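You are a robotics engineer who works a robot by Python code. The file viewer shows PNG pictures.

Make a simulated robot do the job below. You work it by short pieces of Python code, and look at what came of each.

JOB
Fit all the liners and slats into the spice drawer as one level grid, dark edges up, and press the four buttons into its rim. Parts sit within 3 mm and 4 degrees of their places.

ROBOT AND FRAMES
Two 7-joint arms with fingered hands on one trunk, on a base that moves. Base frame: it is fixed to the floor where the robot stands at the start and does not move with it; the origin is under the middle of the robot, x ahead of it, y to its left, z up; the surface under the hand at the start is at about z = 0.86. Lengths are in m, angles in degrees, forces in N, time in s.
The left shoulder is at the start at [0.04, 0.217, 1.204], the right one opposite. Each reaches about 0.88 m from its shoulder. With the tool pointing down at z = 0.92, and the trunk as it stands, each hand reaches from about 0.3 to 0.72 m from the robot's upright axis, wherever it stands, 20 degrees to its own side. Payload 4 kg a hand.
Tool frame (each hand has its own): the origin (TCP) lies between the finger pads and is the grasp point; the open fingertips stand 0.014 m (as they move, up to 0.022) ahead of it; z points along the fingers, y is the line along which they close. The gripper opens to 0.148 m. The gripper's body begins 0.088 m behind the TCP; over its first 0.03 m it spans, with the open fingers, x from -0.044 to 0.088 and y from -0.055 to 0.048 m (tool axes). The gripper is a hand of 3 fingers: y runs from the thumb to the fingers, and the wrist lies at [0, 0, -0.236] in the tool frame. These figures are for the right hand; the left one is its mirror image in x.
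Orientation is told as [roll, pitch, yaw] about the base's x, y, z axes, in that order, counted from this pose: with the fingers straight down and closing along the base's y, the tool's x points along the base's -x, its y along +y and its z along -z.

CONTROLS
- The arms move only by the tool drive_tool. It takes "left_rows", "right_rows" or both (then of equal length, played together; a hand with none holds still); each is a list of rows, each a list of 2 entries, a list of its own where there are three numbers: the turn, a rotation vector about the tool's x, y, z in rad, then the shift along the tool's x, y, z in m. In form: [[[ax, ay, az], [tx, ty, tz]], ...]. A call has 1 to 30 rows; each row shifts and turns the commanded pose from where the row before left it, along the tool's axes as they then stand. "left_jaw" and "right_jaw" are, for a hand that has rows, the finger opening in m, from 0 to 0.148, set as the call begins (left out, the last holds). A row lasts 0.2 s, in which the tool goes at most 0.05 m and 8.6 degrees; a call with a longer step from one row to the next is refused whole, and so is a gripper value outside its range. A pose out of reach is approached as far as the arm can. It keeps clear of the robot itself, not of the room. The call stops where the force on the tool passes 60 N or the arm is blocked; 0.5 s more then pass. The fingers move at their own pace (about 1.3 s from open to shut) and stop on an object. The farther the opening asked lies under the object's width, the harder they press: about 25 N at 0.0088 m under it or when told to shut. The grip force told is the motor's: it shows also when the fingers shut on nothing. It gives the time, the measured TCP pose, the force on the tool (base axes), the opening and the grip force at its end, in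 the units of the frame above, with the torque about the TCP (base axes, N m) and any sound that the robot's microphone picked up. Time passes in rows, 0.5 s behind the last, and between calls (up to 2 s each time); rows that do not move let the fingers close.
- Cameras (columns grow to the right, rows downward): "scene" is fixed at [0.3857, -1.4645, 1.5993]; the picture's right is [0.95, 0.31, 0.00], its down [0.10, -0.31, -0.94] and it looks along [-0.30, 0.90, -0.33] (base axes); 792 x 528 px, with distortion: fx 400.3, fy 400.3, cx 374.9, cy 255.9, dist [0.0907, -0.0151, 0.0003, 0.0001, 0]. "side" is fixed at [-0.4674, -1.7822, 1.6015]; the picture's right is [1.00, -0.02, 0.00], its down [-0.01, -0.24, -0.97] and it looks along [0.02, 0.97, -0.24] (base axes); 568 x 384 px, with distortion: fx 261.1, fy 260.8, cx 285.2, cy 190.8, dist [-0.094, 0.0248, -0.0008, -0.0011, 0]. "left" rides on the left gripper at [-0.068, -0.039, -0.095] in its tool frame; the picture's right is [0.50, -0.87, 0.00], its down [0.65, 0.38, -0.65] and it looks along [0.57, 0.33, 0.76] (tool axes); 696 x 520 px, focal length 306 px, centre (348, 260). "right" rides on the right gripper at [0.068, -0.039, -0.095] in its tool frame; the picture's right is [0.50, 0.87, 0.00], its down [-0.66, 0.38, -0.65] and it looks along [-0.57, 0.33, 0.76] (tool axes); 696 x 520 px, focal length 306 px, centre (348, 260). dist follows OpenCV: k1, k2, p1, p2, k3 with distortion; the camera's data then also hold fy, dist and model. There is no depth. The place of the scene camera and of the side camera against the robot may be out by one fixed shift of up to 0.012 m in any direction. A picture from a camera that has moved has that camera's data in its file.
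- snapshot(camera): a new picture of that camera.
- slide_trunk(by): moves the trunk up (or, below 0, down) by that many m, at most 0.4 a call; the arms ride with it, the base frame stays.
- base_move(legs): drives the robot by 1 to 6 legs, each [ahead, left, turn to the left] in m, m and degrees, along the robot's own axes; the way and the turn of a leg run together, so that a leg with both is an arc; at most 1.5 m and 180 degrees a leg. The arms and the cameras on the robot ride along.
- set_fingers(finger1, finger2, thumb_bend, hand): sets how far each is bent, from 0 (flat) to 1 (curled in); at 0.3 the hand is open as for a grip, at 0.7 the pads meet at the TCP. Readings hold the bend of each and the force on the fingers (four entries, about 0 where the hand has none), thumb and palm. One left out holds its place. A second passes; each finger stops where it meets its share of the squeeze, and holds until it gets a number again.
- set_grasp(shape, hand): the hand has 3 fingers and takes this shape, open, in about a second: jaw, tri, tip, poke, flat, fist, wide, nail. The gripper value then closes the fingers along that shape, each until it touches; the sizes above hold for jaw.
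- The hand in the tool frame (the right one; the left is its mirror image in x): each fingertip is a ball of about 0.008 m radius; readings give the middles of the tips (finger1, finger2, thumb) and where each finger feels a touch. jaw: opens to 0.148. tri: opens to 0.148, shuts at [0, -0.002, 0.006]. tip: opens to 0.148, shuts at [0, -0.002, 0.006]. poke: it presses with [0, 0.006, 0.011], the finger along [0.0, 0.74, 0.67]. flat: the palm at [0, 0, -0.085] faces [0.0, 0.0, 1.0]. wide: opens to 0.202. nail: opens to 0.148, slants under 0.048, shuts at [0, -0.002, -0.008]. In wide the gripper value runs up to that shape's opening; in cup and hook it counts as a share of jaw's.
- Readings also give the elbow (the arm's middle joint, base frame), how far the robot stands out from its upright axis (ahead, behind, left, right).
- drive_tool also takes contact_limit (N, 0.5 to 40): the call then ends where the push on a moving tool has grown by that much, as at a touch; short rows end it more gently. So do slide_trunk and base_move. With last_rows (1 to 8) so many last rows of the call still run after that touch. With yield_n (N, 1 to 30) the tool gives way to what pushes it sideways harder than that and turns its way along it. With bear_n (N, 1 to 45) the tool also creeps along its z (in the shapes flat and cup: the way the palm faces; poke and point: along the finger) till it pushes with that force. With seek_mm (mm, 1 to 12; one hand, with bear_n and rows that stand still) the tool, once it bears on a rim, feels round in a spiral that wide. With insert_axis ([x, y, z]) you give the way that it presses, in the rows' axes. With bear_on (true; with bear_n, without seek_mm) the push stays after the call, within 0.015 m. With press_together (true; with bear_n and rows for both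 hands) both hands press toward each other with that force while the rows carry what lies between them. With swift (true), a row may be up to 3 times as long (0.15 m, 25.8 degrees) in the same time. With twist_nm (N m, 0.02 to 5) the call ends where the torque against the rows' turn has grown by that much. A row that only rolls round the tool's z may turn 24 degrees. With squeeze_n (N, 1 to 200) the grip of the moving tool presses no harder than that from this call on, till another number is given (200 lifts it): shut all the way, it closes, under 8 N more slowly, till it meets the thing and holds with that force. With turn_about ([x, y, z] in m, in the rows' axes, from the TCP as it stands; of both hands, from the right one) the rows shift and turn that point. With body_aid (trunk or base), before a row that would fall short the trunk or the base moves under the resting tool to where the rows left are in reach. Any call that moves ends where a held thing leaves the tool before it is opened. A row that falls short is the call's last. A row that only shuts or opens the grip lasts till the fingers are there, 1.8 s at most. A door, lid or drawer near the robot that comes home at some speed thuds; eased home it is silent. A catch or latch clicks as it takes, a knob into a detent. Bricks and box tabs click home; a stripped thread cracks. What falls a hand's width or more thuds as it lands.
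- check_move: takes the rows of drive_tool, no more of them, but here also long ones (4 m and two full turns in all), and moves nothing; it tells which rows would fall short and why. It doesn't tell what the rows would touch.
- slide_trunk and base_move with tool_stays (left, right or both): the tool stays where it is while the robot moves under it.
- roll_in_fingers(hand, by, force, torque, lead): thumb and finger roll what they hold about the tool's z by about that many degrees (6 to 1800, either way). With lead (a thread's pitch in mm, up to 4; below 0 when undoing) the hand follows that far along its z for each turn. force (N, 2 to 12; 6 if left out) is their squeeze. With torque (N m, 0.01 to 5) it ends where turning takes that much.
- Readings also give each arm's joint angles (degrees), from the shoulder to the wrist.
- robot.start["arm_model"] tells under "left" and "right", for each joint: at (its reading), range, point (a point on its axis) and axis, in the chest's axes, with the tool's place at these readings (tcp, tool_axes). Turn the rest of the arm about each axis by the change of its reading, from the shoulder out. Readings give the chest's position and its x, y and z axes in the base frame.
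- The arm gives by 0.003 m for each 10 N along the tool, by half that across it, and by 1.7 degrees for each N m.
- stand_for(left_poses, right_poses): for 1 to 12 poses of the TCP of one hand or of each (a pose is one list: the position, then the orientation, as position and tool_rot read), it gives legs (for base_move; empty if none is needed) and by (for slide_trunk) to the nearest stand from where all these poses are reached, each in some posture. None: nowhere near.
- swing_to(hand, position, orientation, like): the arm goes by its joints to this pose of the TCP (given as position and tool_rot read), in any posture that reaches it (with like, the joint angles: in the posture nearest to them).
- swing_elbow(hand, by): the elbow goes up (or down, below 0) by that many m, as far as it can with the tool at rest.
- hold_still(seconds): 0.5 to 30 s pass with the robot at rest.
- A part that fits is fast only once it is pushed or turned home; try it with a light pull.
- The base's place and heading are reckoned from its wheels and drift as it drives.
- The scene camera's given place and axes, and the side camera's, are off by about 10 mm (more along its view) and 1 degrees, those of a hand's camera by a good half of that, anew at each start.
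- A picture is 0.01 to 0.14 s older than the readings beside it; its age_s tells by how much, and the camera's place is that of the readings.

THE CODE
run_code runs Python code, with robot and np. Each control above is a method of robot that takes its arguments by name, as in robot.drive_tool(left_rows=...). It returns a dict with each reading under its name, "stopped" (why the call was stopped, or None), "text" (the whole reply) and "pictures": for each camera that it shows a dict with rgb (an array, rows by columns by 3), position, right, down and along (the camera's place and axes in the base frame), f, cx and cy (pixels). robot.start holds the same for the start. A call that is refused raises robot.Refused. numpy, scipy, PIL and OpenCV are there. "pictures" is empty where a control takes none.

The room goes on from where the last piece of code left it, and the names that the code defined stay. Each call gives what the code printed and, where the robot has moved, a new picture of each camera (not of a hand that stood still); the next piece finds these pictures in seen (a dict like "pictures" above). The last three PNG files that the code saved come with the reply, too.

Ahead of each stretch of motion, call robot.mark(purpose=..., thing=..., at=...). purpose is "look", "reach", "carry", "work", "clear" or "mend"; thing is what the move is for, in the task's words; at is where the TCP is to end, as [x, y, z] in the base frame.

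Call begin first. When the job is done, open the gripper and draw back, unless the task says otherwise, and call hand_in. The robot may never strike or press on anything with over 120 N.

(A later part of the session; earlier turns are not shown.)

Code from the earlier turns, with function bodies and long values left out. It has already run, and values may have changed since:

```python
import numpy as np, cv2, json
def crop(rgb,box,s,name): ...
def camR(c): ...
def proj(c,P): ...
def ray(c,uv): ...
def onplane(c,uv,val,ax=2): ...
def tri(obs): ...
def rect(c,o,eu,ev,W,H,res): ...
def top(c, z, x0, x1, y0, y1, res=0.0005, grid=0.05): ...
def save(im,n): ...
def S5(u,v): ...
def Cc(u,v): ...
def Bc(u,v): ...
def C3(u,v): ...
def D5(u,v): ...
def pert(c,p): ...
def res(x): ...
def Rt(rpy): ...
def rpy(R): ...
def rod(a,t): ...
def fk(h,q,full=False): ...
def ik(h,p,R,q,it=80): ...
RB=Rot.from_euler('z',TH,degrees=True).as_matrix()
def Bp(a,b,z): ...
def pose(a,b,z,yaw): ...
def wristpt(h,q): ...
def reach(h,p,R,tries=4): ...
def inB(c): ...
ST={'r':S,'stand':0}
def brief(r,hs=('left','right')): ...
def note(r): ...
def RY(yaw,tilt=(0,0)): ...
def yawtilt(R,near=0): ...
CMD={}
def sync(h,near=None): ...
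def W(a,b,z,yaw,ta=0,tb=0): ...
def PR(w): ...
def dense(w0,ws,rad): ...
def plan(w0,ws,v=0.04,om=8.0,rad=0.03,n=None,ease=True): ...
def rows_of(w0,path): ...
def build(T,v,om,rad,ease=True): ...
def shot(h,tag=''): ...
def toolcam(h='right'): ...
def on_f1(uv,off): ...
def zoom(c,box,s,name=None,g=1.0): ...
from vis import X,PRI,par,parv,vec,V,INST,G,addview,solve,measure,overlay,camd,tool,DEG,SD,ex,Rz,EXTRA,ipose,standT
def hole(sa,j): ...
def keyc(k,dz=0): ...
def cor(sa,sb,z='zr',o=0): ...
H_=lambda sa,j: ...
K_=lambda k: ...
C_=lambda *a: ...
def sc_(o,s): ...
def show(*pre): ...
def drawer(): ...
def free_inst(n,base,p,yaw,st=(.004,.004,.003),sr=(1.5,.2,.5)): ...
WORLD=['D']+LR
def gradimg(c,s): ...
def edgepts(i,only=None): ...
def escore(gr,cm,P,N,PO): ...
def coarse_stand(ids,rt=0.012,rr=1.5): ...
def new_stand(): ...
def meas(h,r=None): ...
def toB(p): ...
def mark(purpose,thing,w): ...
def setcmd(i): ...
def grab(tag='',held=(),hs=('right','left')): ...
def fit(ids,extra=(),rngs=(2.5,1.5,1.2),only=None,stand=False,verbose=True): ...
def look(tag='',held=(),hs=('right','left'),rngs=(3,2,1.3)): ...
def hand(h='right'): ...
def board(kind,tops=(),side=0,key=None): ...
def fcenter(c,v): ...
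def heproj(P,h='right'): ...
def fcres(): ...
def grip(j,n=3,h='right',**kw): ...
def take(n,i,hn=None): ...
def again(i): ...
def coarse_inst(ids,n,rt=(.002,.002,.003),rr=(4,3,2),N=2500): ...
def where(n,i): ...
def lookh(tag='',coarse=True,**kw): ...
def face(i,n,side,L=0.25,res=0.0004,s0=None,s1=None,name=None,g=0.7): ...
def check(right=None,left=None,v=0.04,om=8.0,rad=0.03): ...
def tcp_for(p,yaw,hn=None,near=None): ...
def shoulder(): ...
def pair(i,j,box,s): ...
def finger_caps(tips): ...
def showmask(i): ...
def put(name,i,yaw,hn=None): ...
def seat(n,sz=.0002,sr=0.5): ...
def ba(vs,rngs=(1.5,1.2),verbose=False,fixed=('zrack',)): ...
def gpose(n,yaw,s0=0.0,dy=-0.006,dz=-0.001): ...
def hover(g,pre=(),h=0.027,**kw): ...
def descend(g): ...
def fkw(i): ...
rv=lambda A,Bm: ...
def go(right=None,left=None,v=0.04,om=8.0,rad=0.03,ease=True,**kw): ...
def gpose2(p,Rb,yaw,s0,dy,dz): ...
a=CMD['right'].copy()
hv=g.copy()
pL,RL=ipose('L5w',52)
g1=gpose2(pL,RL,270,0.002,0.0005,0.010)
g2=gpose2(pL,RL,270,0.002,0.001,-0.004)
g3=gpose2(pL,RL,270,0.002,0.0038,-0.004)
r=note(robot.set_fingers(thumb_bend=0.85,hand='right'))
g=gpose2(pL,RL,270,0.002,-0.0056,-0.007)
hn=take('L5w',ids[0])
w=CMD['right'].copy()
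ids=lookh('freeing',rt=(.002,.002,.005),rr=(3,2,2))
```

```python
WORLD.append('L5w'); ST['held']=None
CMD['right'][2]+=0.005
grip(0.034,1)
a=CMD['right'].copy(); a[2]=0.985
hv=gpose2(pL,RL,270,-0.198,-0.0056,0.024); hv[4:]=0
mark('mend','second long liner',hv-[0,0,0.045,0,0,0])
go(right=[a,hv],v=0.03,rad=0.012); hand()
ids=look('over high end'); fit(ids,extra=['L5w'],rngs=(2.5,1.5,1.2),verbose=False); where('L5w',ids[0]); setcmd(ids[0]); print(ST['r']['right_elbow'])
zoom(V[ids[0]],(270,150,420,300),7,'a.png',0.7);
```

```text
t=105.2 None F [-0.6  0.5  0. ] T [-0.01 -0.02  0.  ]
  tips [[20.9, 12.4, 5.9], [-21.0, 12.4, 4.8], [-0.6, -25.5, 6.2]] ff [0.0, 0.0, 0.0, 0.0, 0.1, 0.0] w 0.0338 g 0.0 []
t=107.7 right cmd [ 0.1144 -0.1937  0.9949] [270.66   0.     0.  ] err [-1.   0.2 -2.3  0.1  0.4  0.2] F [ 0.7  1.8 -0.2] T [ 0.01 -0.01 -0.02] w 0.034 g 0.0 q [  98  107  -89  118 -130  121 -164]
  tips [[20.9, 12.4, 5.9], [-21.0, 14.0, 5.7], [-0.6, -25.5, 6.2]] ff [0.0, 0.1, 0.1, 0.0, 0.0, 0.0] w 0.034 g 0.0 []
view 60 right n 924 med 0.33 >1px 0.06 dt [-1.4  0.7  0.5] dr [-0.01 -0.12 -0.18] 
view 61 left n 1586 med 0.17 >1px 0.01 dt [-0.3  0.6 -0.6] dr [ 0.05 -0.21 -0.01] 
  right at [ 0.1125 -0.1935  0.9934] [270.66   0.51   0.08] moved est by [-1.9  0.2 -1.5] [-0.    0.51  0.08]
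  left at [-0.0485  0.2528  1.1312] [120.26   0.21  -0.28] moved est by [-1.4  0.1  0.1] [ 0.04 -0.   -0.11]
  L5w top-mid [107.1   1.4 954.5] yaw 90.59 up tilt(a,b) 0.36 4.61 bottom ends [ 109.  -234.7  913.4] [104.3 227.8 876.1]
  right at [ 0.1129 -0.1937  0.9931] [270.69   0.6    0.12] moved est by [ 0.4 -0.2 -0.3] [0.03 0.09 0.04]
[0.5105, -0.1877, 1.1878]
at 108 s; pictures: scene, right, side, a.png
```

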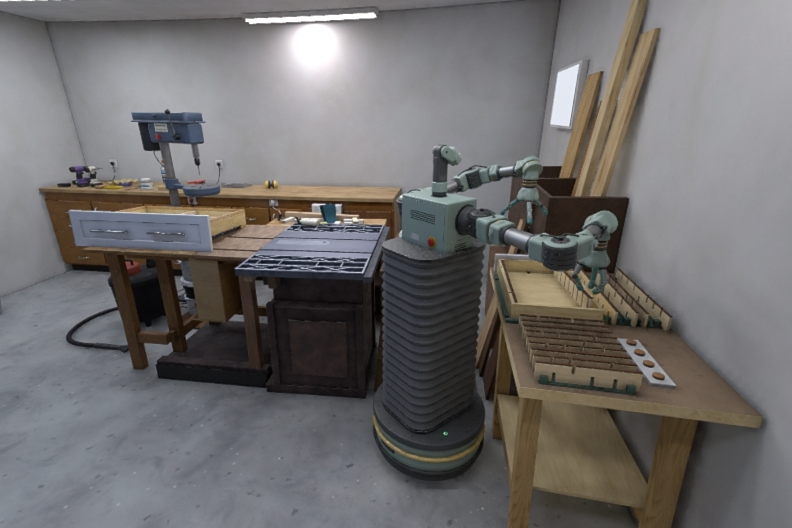

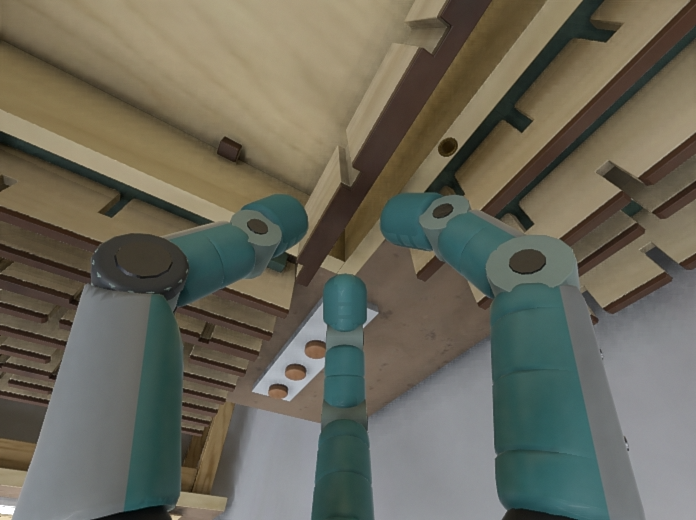

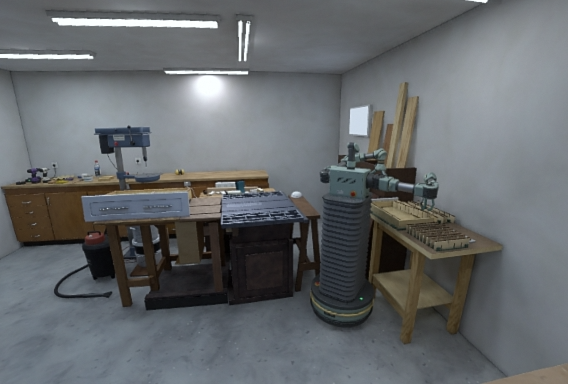

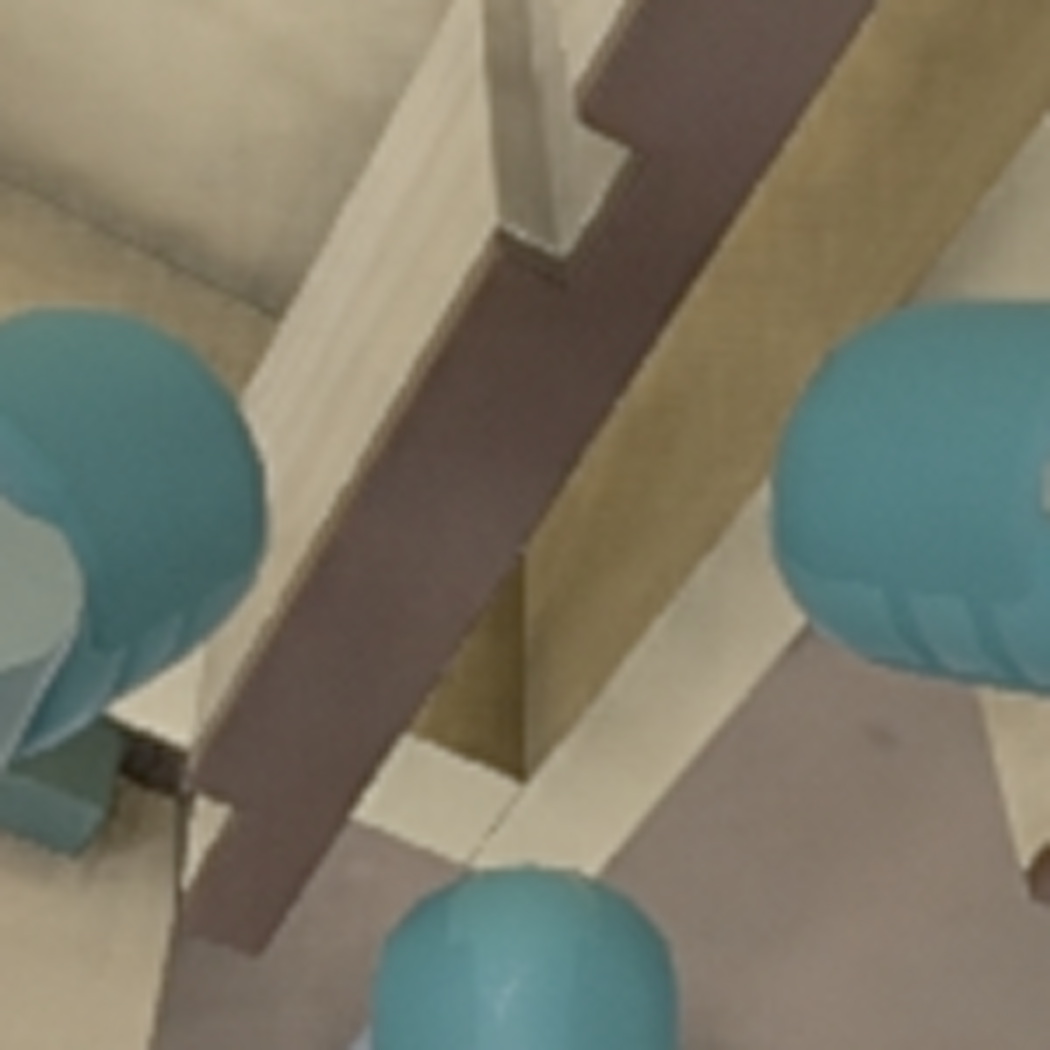

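```python
DW=['D','L2b','L5w']
fit(ids,only=DW,extra=['L5w'],rngs=(2,1.3),verbose=False)
for i in ids:
    for n in list(V[i]['obs']):
        if n not in DW: V[i]['obs'].pop(n)
fit(ids,only=DW,extra=['L5w'],rngs=(2,1.3)); pL,RL=where('L5w',ids[0]); setcmd(ids[0])
q=pL+RL[:,0]*(-0.198); g=W(q[0]+0.0052,q[1],q[2]-0.024,270.6)
go(right=g,v=0.008,contact_limit=6); grip(0.0,4)
w=CMD['right'].copy(); w[2]+=0.014
go(right=w,v=0.003,still=2); hand()
ids=grab('pull end'); fit(ids,only=['D','L2b'],rngs=(3,2,1.3)); setcmd(ids[0])
save(overlay(ids[0],g=0.7,only=DW),'a.png'); save(overlay(ids[1],(330,60,696,420),3,only=DW),'b.png')
```

```text
view 60 right n 517 med 0.24 >1px 0.01 dt [-1.1  0.3 -0.3] dr [ 0.04 -0.01 -0.09] 
view 61 left n 994 med 0.12 >1px 0.00 dt [ 0.4  0.6 -0.8] dr [ 0.02 -0.08 -0.09] 
  L5w top-mid [106.8   1.2 954.3] yaw 90.60 up tilt(a,b) 0.40 4.54 bottom ends [ 108.8 -234.8  912.8] [104.  227.7 876.1]
  right at [ 0.1128 -0.1939  0.9925] [270.75   0.56   0.19] moved est by [-0.1 -0.2 -0.6] [ 0.06 -0.04  0.07]
t=110.2 right cmd [ 0.1141 -0.1962  0.9459] [270.6   0.    0. ] err [ 0.5  2.2  0.9  0.1 -0.2  0.2] F [ 0.3  0.1 -0.6] T [ 0.02 -0.02  0.  ] w 0.034 g 0.0 q [  97  107  -98  118 -128  110 -158]
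t=112.2 None F [ 1.3 -0.7 -0.3] T [ 0.01  0.05 -0.04]
  tips [[6.2, 5.6, 3.3], [-3.7, 6.2, 4.3], [0.0, -16.2, 4.8]] ff [0.0, 25.3, 0.0, 0.0, 22.4, 0.1] w 0.0129 g 24.7 [('right_touch', [None, [-0.0013, 0.0032, 0.0041], [0.0006, -0.011, 0.0046]])]
t=114.2 right cmd [ 0.1141 -0.1962  0.9599] [270.6   0.    0. ] err [ 2.1  3.2  0.4  0.1 -0.1  0.3] F [ -3.4   3.9 -17. ] T [-0.04 -0.06 -0.07] w 0.0124 g 25.0 q [  96  107  -93  118 -128  114 -160]
  tips [[7.2, 4.5, 3.6], [-3.1, 5.3, 4.0], [0.1, -17.2, 5.9]] ff [0.1, 0.1, 0.0, 0.0, 23.6, 0.0] w 0.0124 g 25.0 [('right_touch', [None, None, [-0.0001, -0.0125, 0.0057]])]
view 62 right n 95 med 0.17 >1px 0.16 dt [ 0.6  0.3 -0. ] dr [ 0.02 -0.02 -0.02] 
view 63 left n 667 med 0.34 >1px 0.06 dt [ 0.1 -2.  -2. ] dr [ 0.3  -0.08  0.01] 
  right at [ 0.1168 -0.1929  0.9599] [270.64  -0.02   0.27] moved est by [ 2.7  3.3 -0. ] [ 0.04 -0.02  0.27]
at 114 s; pictures: scene, right, side, a.png, b.png
```

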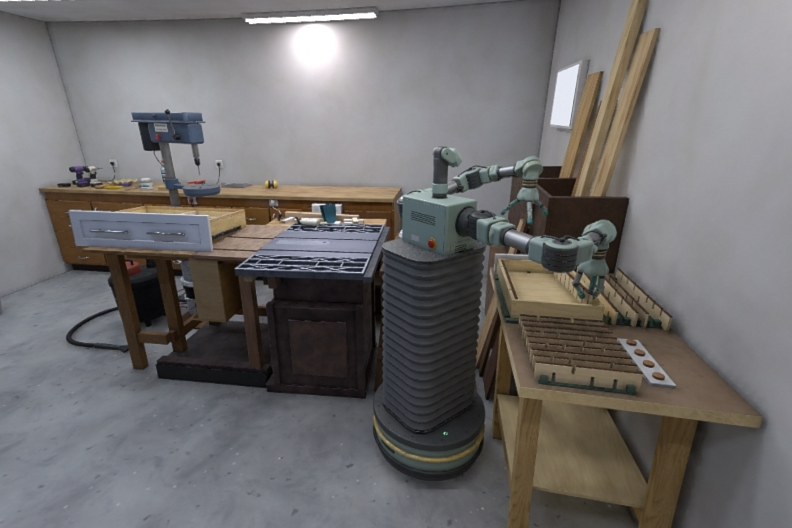

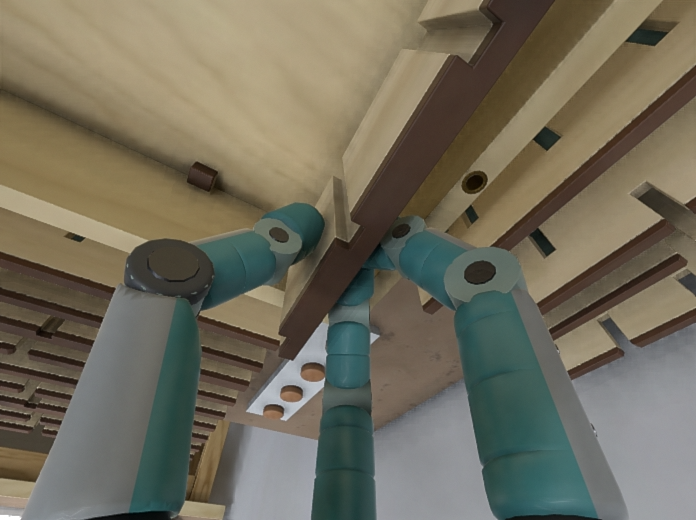

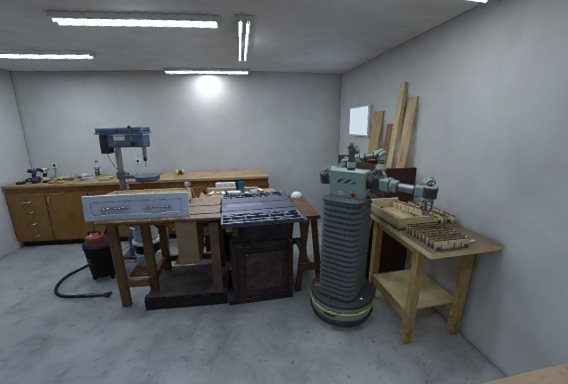

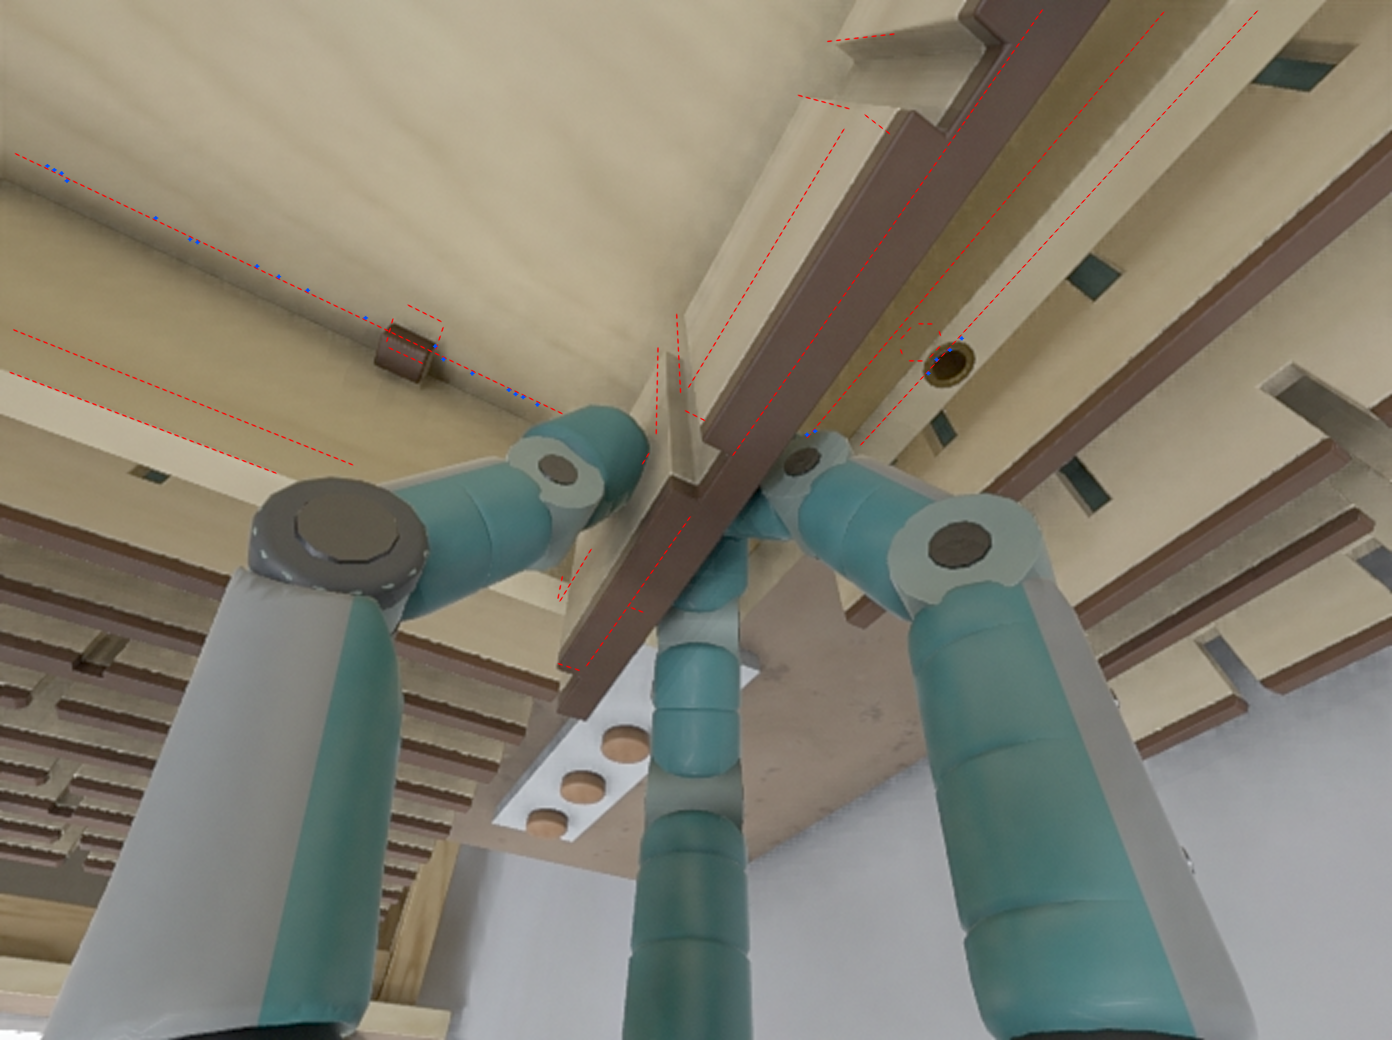

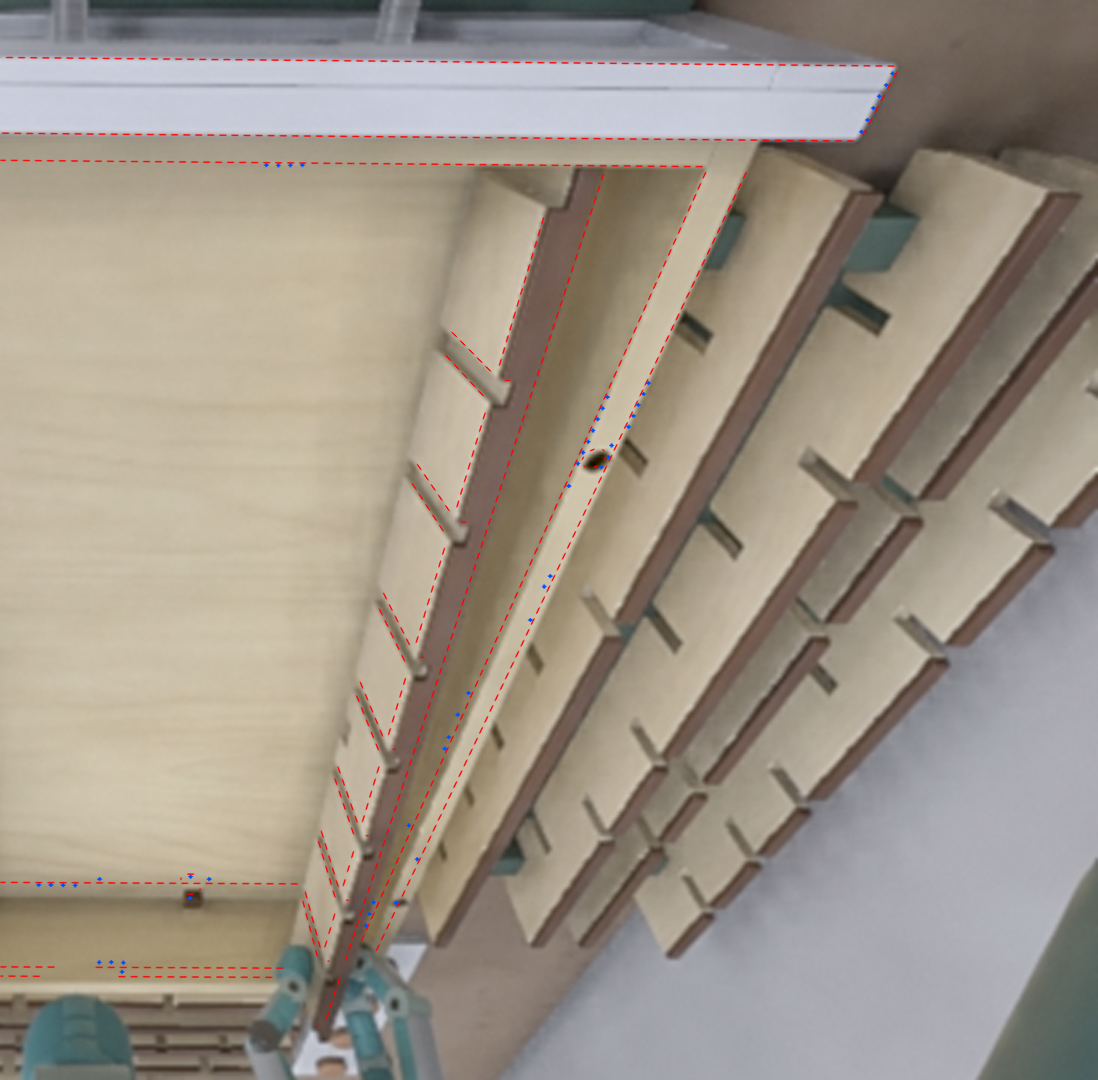

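```python
CMD['right']=w.copy(); w2=w.copy(); w2[2]-=0.0145
go(right=w2,v=0.002,still=2); hand()
ids=grab('set back'); 
for i in ids: V[i]['insts']=[n for n in V[i]['insts']]
fit(ids,only=DW,extra=['L5w'],rngs=(4,3,2,1.3)); where('L5w',ids[0]); setcmd(ids[0]); setcmd(ids[1])
save(overlay(ids[0],g=0.7),'a.png'); save(overlay(ids[1],g=0.8),'b.png')
```

```text
t=116.6 right cmd [ 0.1141 -0.1962  0.9454] [270.6   0.    0. ] err [ 1.2  0.5  2.5  0.1 -0.1  0.2] F [ 0.3  0.9 -8.8] T [-0.04 -0.04 -0.02] w 0.0124 g 25.5 q [  96  107  -95  118 -127  111 -159]
  tips [[7.2, 4.5, 3.6], [-3.1, 5.3, 4.0], [0.1, -17.2, 5.9]] ff [0.0, 0.0, 0.0, 0.0, 22.6, 0.0] w 0.0124 g 25.5 [('right_touch', [None, None, [-0.0007, -0.0115, 0.0061]])]
view 64 right n 409 med 0.21 >1px 0.10 dt [-1.2  0.8 -0.8] dr [-0.02 -0.09  0.02] 
view 65 left n 983 med 0.12 >1px 0.00 dt [-0.1  1.3  0.1] dr [ 0.1  -0.01 -0.05] 
  L5w top-mid [106.9   1.8 955.2] yaw 90.67 up tilt(a,b) 0.68 4.65 bottom ends [ 108.9 -234.3  914.2] [103.5 228.1 876.6]
  right at [ 0.1152 -0.1945  0.9483] [270.7    0.01   0.12] moved est by [1.1 1.7 2.9] [0.1  0.01 0.12]
  left at [-0.0472  0.2535  1.1309] [120.25   0.17  -0.05] moved est by [ 1.3  0.7 -0.4] [-0.01 -0.04  0.22]
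at 117 s; pictures: scene, right, side, a.png, b.png
```

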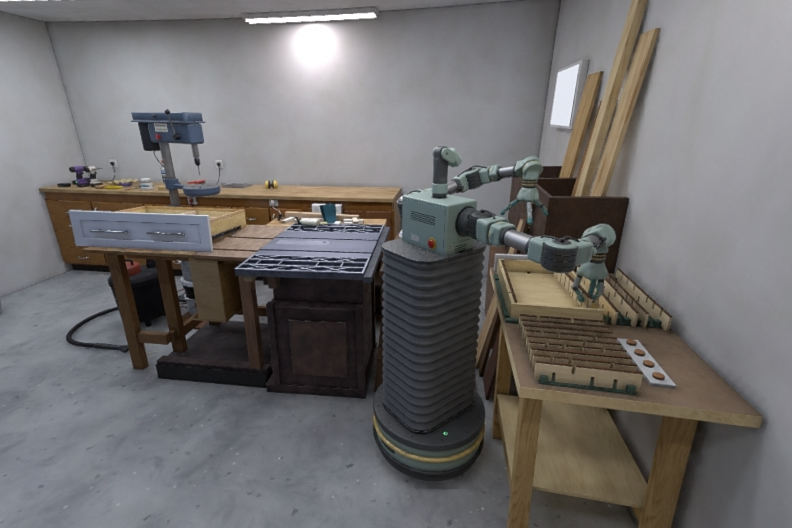

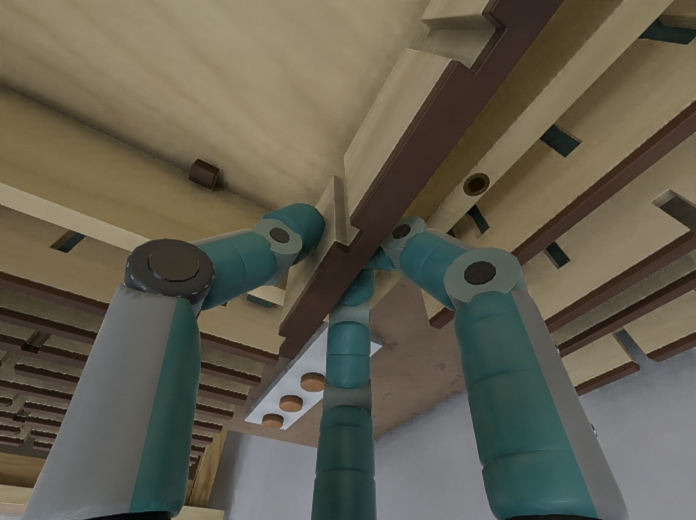

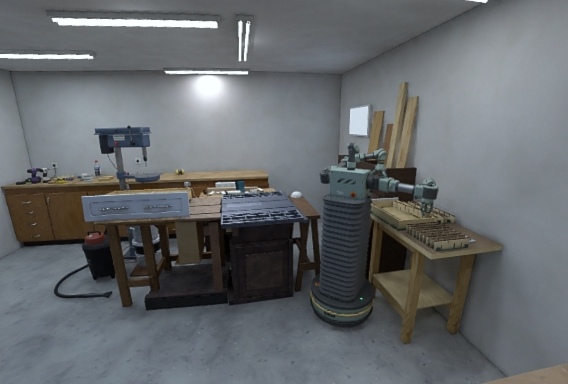

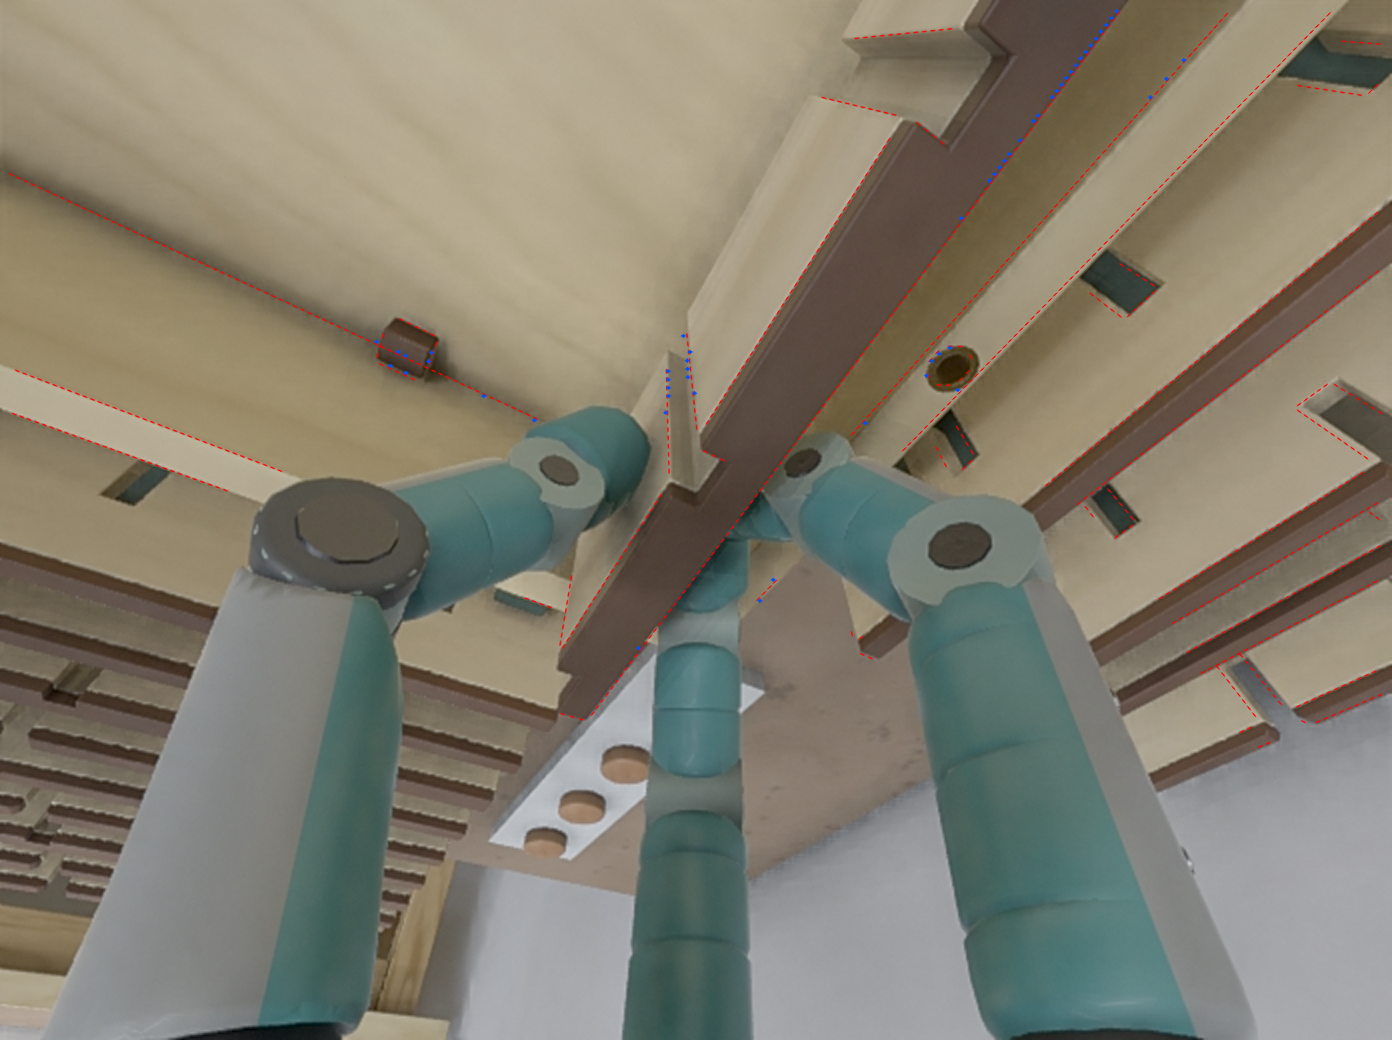

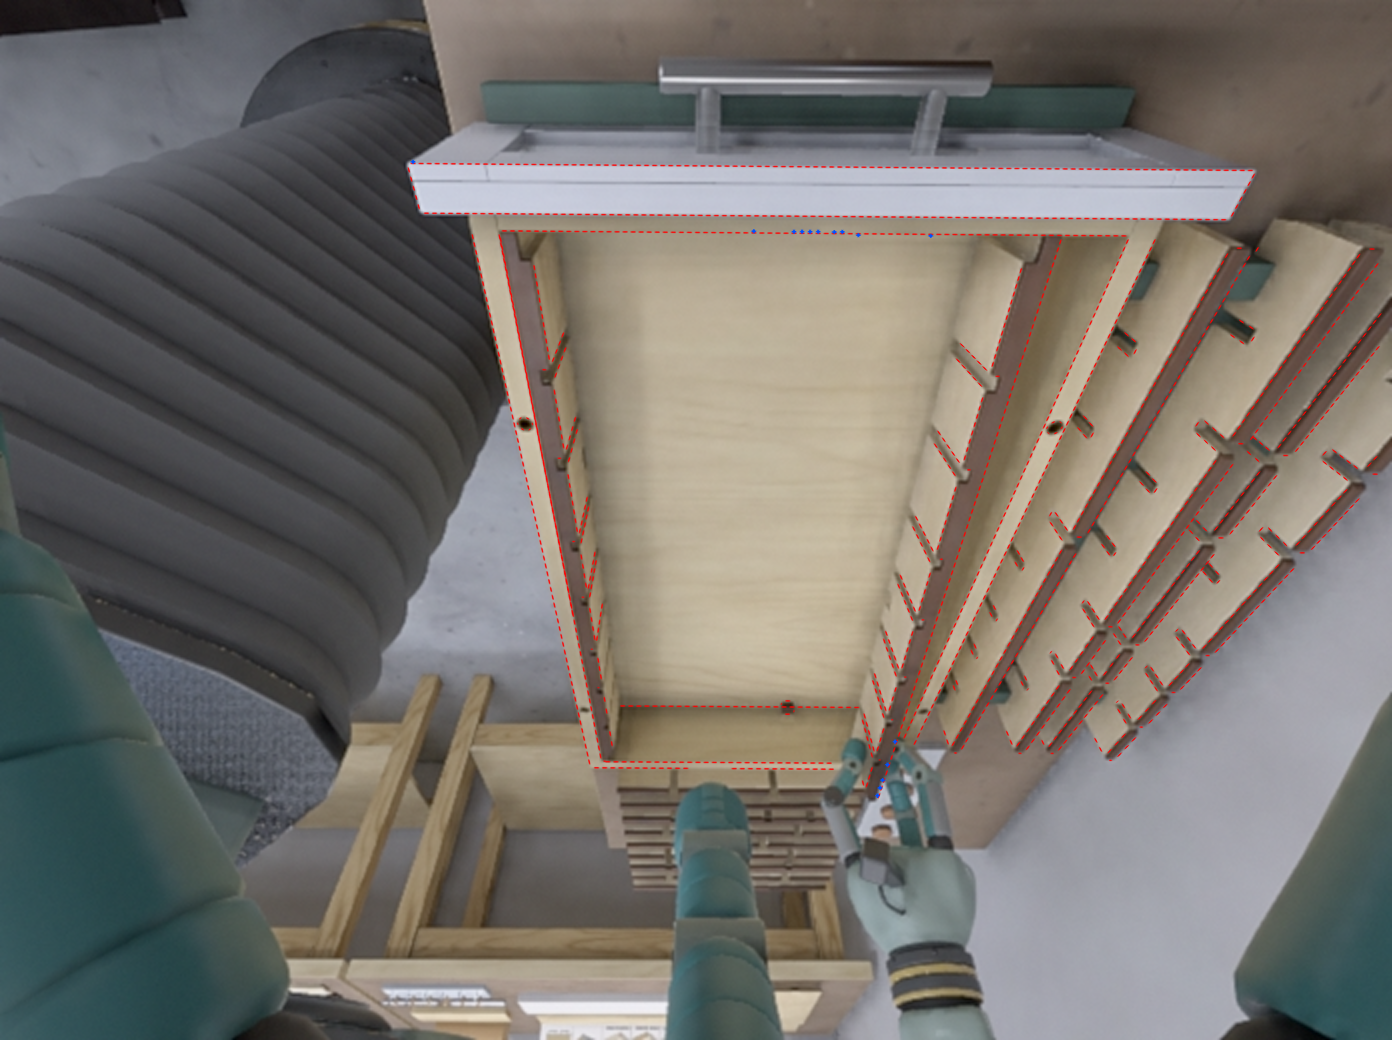

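```python
w0=CMD['right'].copy(); w0[2]-=0.0025; CMD['right']=w0.copy()
piv=np.array([0.1035,0.2395])
def swing(w,deg):
    o=w.copy(); o[:2]=piv+Rz(deg*DEG)[:2,:2]@(w[:2]-piv); o[3]+=deg; return o
ws=[swing(w0,-d) for d in (2.5,5.0)]; print(ws); check(right=ws+[swing(w0,-9.5)])
go(right=ws,v=0.003,rad=0.01,contact_limit=35,still=1); hand()
ids=grab('swung'); fit(ids,only=['D','L2b'],rngs=(3,2,1.3)); setcmd(ids[0])
save(overlay(ids[0],g=0.7,only=DW),'a.png'); save(overlay(ids[1],(330,60,696,420),3,only=DW),'b.png')
```

```text
[array([  0.0962,  -0.1946,   0.9458, 268.1973,   0.006 ,   0.1234]), array([  0.0773,  -0.1938,   0.9458, 265.6973,   0.006 ,   0.1234])]
every row is in reach
t=119.8 right cmd [ 0.0773 -0.1938  0.9458] [265.7    0.01   0.12] err [26.6 -2.6  7.6  0.5  0.2 -2.6] F [ 15.5  -0.8 -11.3] T [-0.01 -0.02 -0.01] w 0.0095 g 24.7 q [  95  110  -93  123 -129  110 -151]
  STOP: stopped in row 14 (right hand): the force on the tool changed by as much as was asked; the commanded pose now lies on the row's line, as far along as the tool got
   ["stopped in row 14 (right hand): the force on the tool changed by as much as was asked; the commanded pose now lies on the row's line, as far along as the tool got"]
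  tips [[6.3, 12.7, 4.2], [-3.4, 13.8, 6.8], [-0.2, -6.8, 2.9]] ff [29.4, 33.6, 0.0, 0.0, 18.4, 0.0] w 0.0095 g 24.7 [('right_touch', [[0.0033, 0.012, 0.0048], [-0.0012, 0.0114, 0.0066], [-0.0011, -0.002, 0.0016]])]
view 66 right n 253 med 0.34 >1px 0.05 dt [-0.1  0.4 -1.2] dr [-0.04  0.07  0.12] 
view 67 left n 782 med 0.13 >1px 0.00 dt [ 1.1  1.1 -0.5] dr [-0.08  0.12  0.05] 
  right at [ 0.105  -0.195   0.9518] [266.36   0.16  -2.53] moved est by [ 1.1  1.5 -1.6] [ 0.16 -0.01 -0.02]
at 120 s; pictures: scene, right, side, a.png, b.png
```

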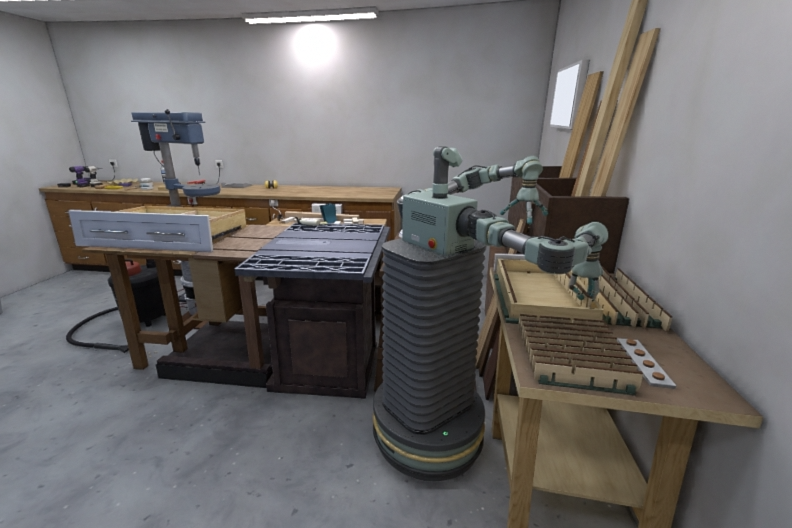

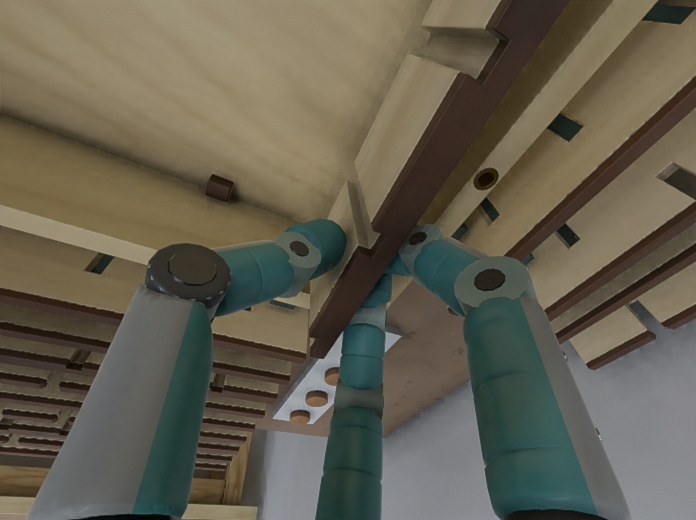

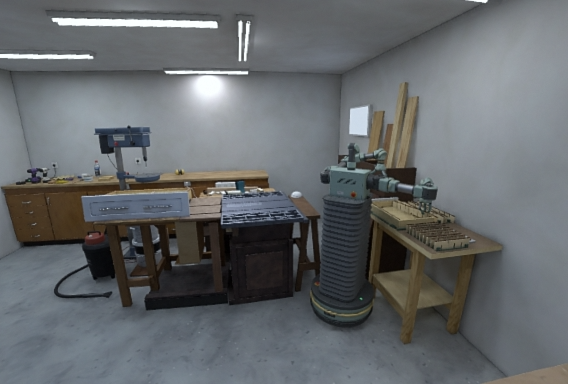

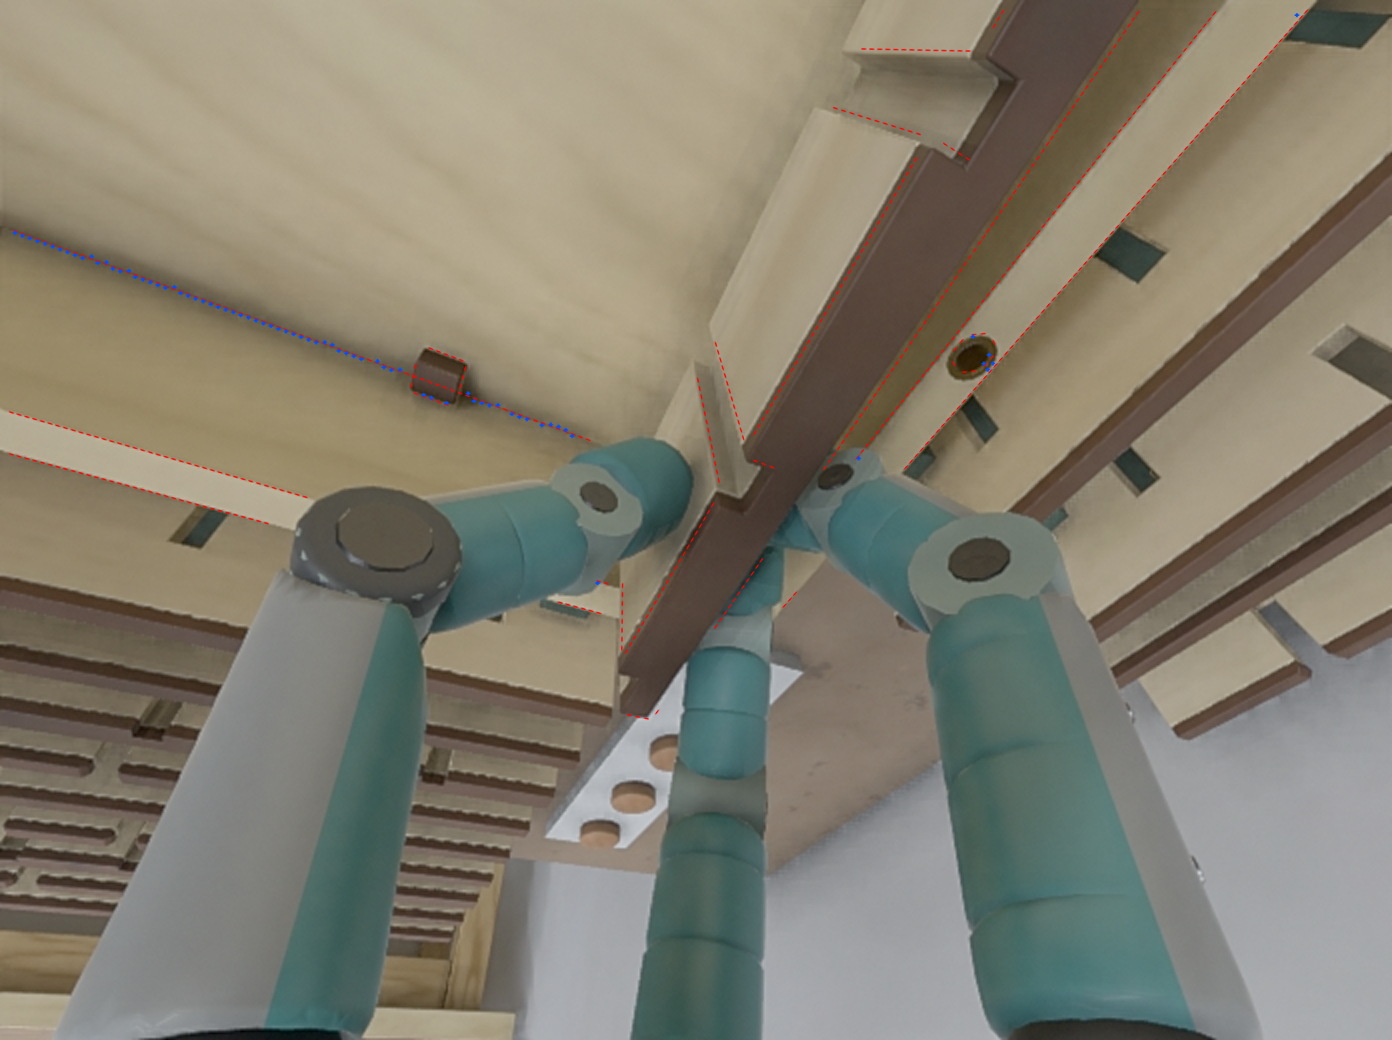

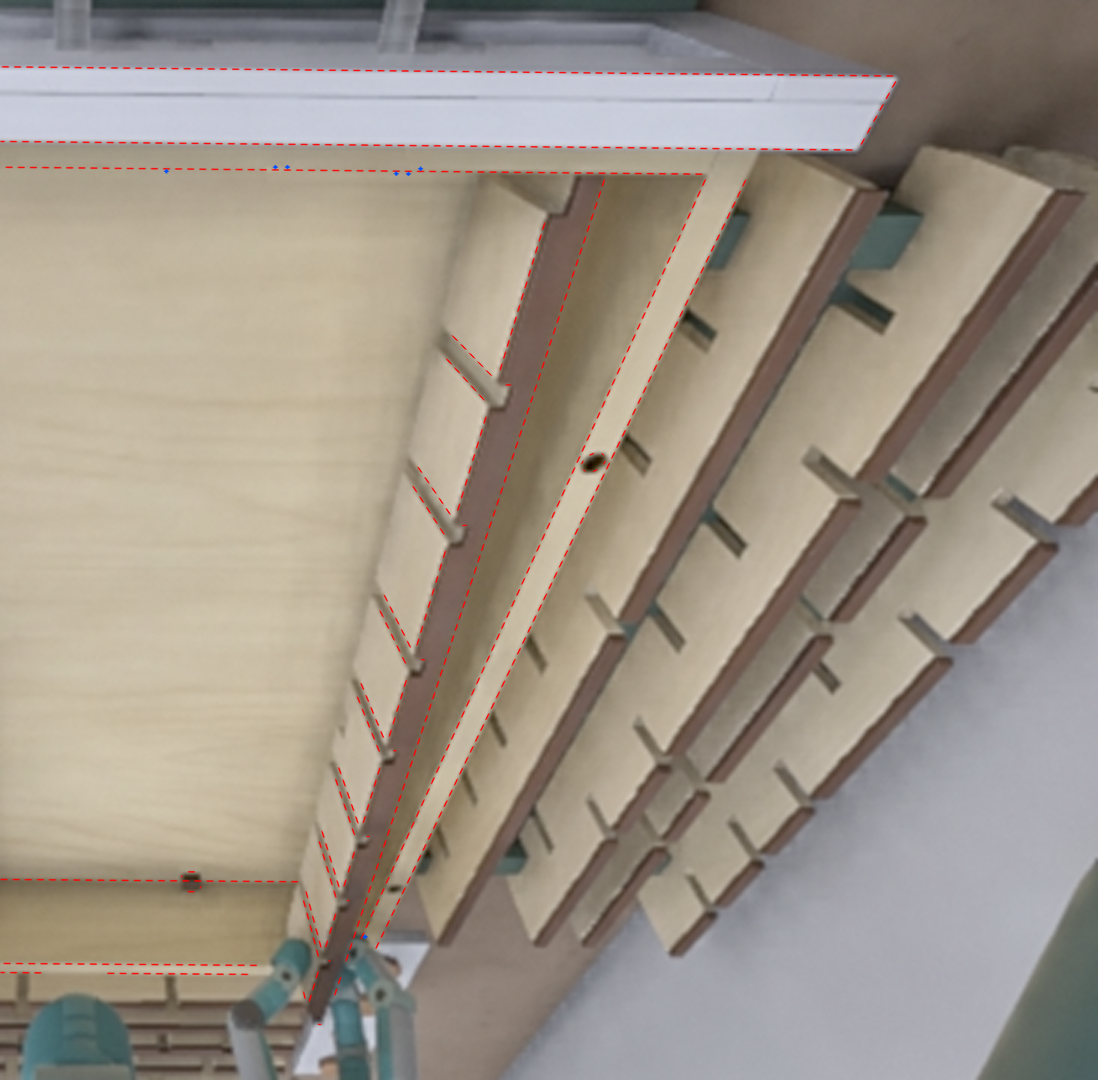

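```python
w=CMD['right'].copy(); w[0]+=0.012; w[2]-=0.002; w[3]+=1.5
go(right=w,v=0.004,still=1); hand(); print(meas('right')[0],yawtilt(meas('right')[1],270))
```

```text
t=121.3 right cmd [ 0.117  -0.195   0.9498] [267.86   0.16  -2.53] err [-6.3  0.   2.3 -0.4  0.1  0.5] F [-3.   0.1 -2.1] T [0.01 0.06 0.  ] w 0.0102 g 25.4 q [  94  108  -93  121 -128  110 -154]
  tips [[6.7, 8.6, 4.6], [-3.4, 9.2, 5.4], [-0.4, -11.6, 4.3]] ff [0.1, 0.0, 0.0, 0.0, 29.6, 0.0] w 0.0102 g 25.4 [('right_touch', [None, None, [0.0005, -0.0078, 0.0044]])]
[ 0.1107 -0.195   0.9522] (np.float64(267.5076525909429), array([ 0.2539, -2.0033]))
at 121 s; pictures: scene, right, side
```

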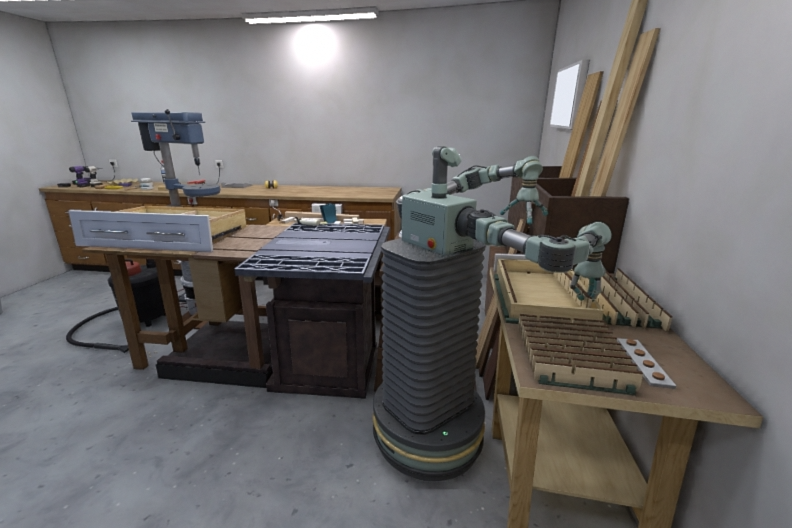

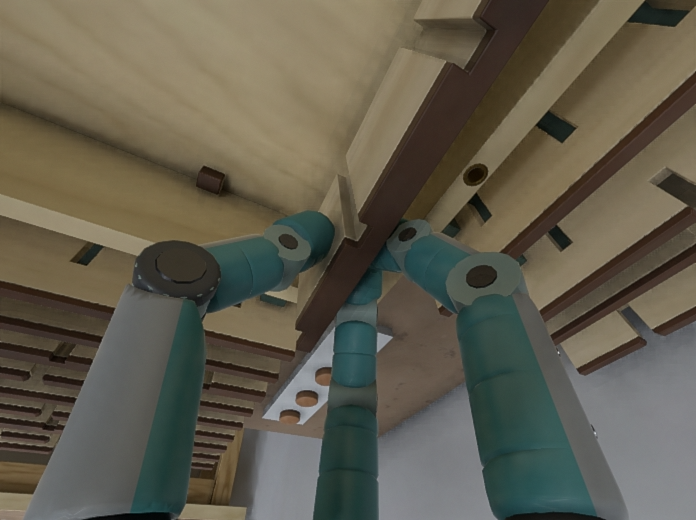

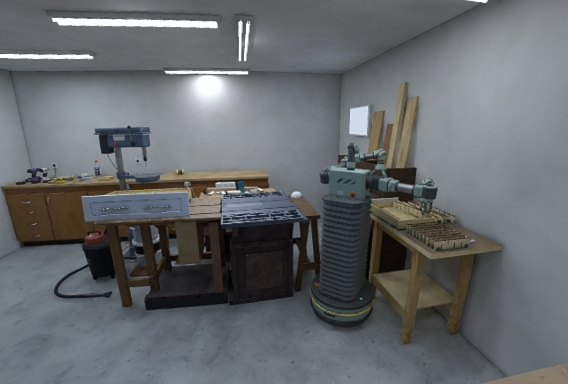

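```python
grip(0.036,1); sync('right')
a=CMD['right'].copy(); a[2]=0.992; a[0]+=0.003
q=pL+RL[:,0]*0.19; g=W(q[0]+0.0056,q[1],q[2]-0.012,270.6); hv=g.copy(); hv[2]=0.966; m=hv.copy(); m[1]-=0.06; m[2]=0.985
check(right=[a,m,hv,g,g+[-0.06,0,0.008,8,0,0]])
mark('mend','second long liner',g)
go(right=[a,m,hv],v=0.035,rad=0.015,right_jaw=0.031); hand(); print(ST['r']['right_elbow'])
ids=grab('over low end'); fit(ids,only=DW,extra=['L5w'],rngs=(4,3,2,1.3)); pL,RL=where('L5w',ids[0]); setcmd(ids[0]); setcmd(ids[1])
save(overlay(ids[0],g=0.7),'a.png'); save(overlay(ids[1],g=0.8),'b.png')
```

```text
t=124.2 None F [ 0.7 -0.   0.5] T [-0.02  0.01  0.01]
  tips [[23.0, 12.4, 6.2], [-22.9, 12.8, 5.6], [-0.5, -25.5, 4.9]] ff [0.0, 0.0, 0.0, 0.1, 0.0, 0.0] w 0.0372 g 0.1 []
every row is in reach
t=127.4 right cmd [0.1104 0.1906 0.966 ] [270.6   0.    0. ] err [-0.6  0.9 -6.  -0.1  0.1 -0.1] F [ 0.1 -0.3 -0.2] T [-0.02  0.01 -0.05] w 0.0311 g 0.0 q [  88   48  -89   95 -127  109 -122]
  tips [[19.7, 12.3, 6.5], [-19.8, 12.1, 5.5], [-0.4, -24.7, 6.4]] ff [0.1, 0.1, 0.1, 0.0, 0.1, 0.0] w 0.0311 g 0.0 []
[0.6241, 0.1505, 1.1996]
view 68 right n 566 med 0.27 >1px 0.05 dt [-0.6  0.3  0.7] dr [-0.1   0.02  0.06] 
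view 69 left n 826 med 0.12 >1px 0.00 dt [0.4 1.  0.5] dr [-0.07 -0.06  0.04] 
  L5w top-mid [106.8   1.3 955.1] yaw 90.61 up tilt(a,b) 0.57 4.58 bottom ends [ 108.7 -234.7  913.8] [103.7 227.8 876.8]
  right at [0.1099 0.1907 0.9599] [270.61  -0.13  -0.01] moved est by [ 0.1 -0.9 -0.1] [ 0.09 -0.27  0.08]
  left at [-0.0478  0.253   1.1313] [120.37   0.18  -0.19] moved est by [-0.7 -0.4  0.4] [ 0.12  0.01 -0.14]
at 127 s; pictures: scene, right, side, a.png, b.png
```

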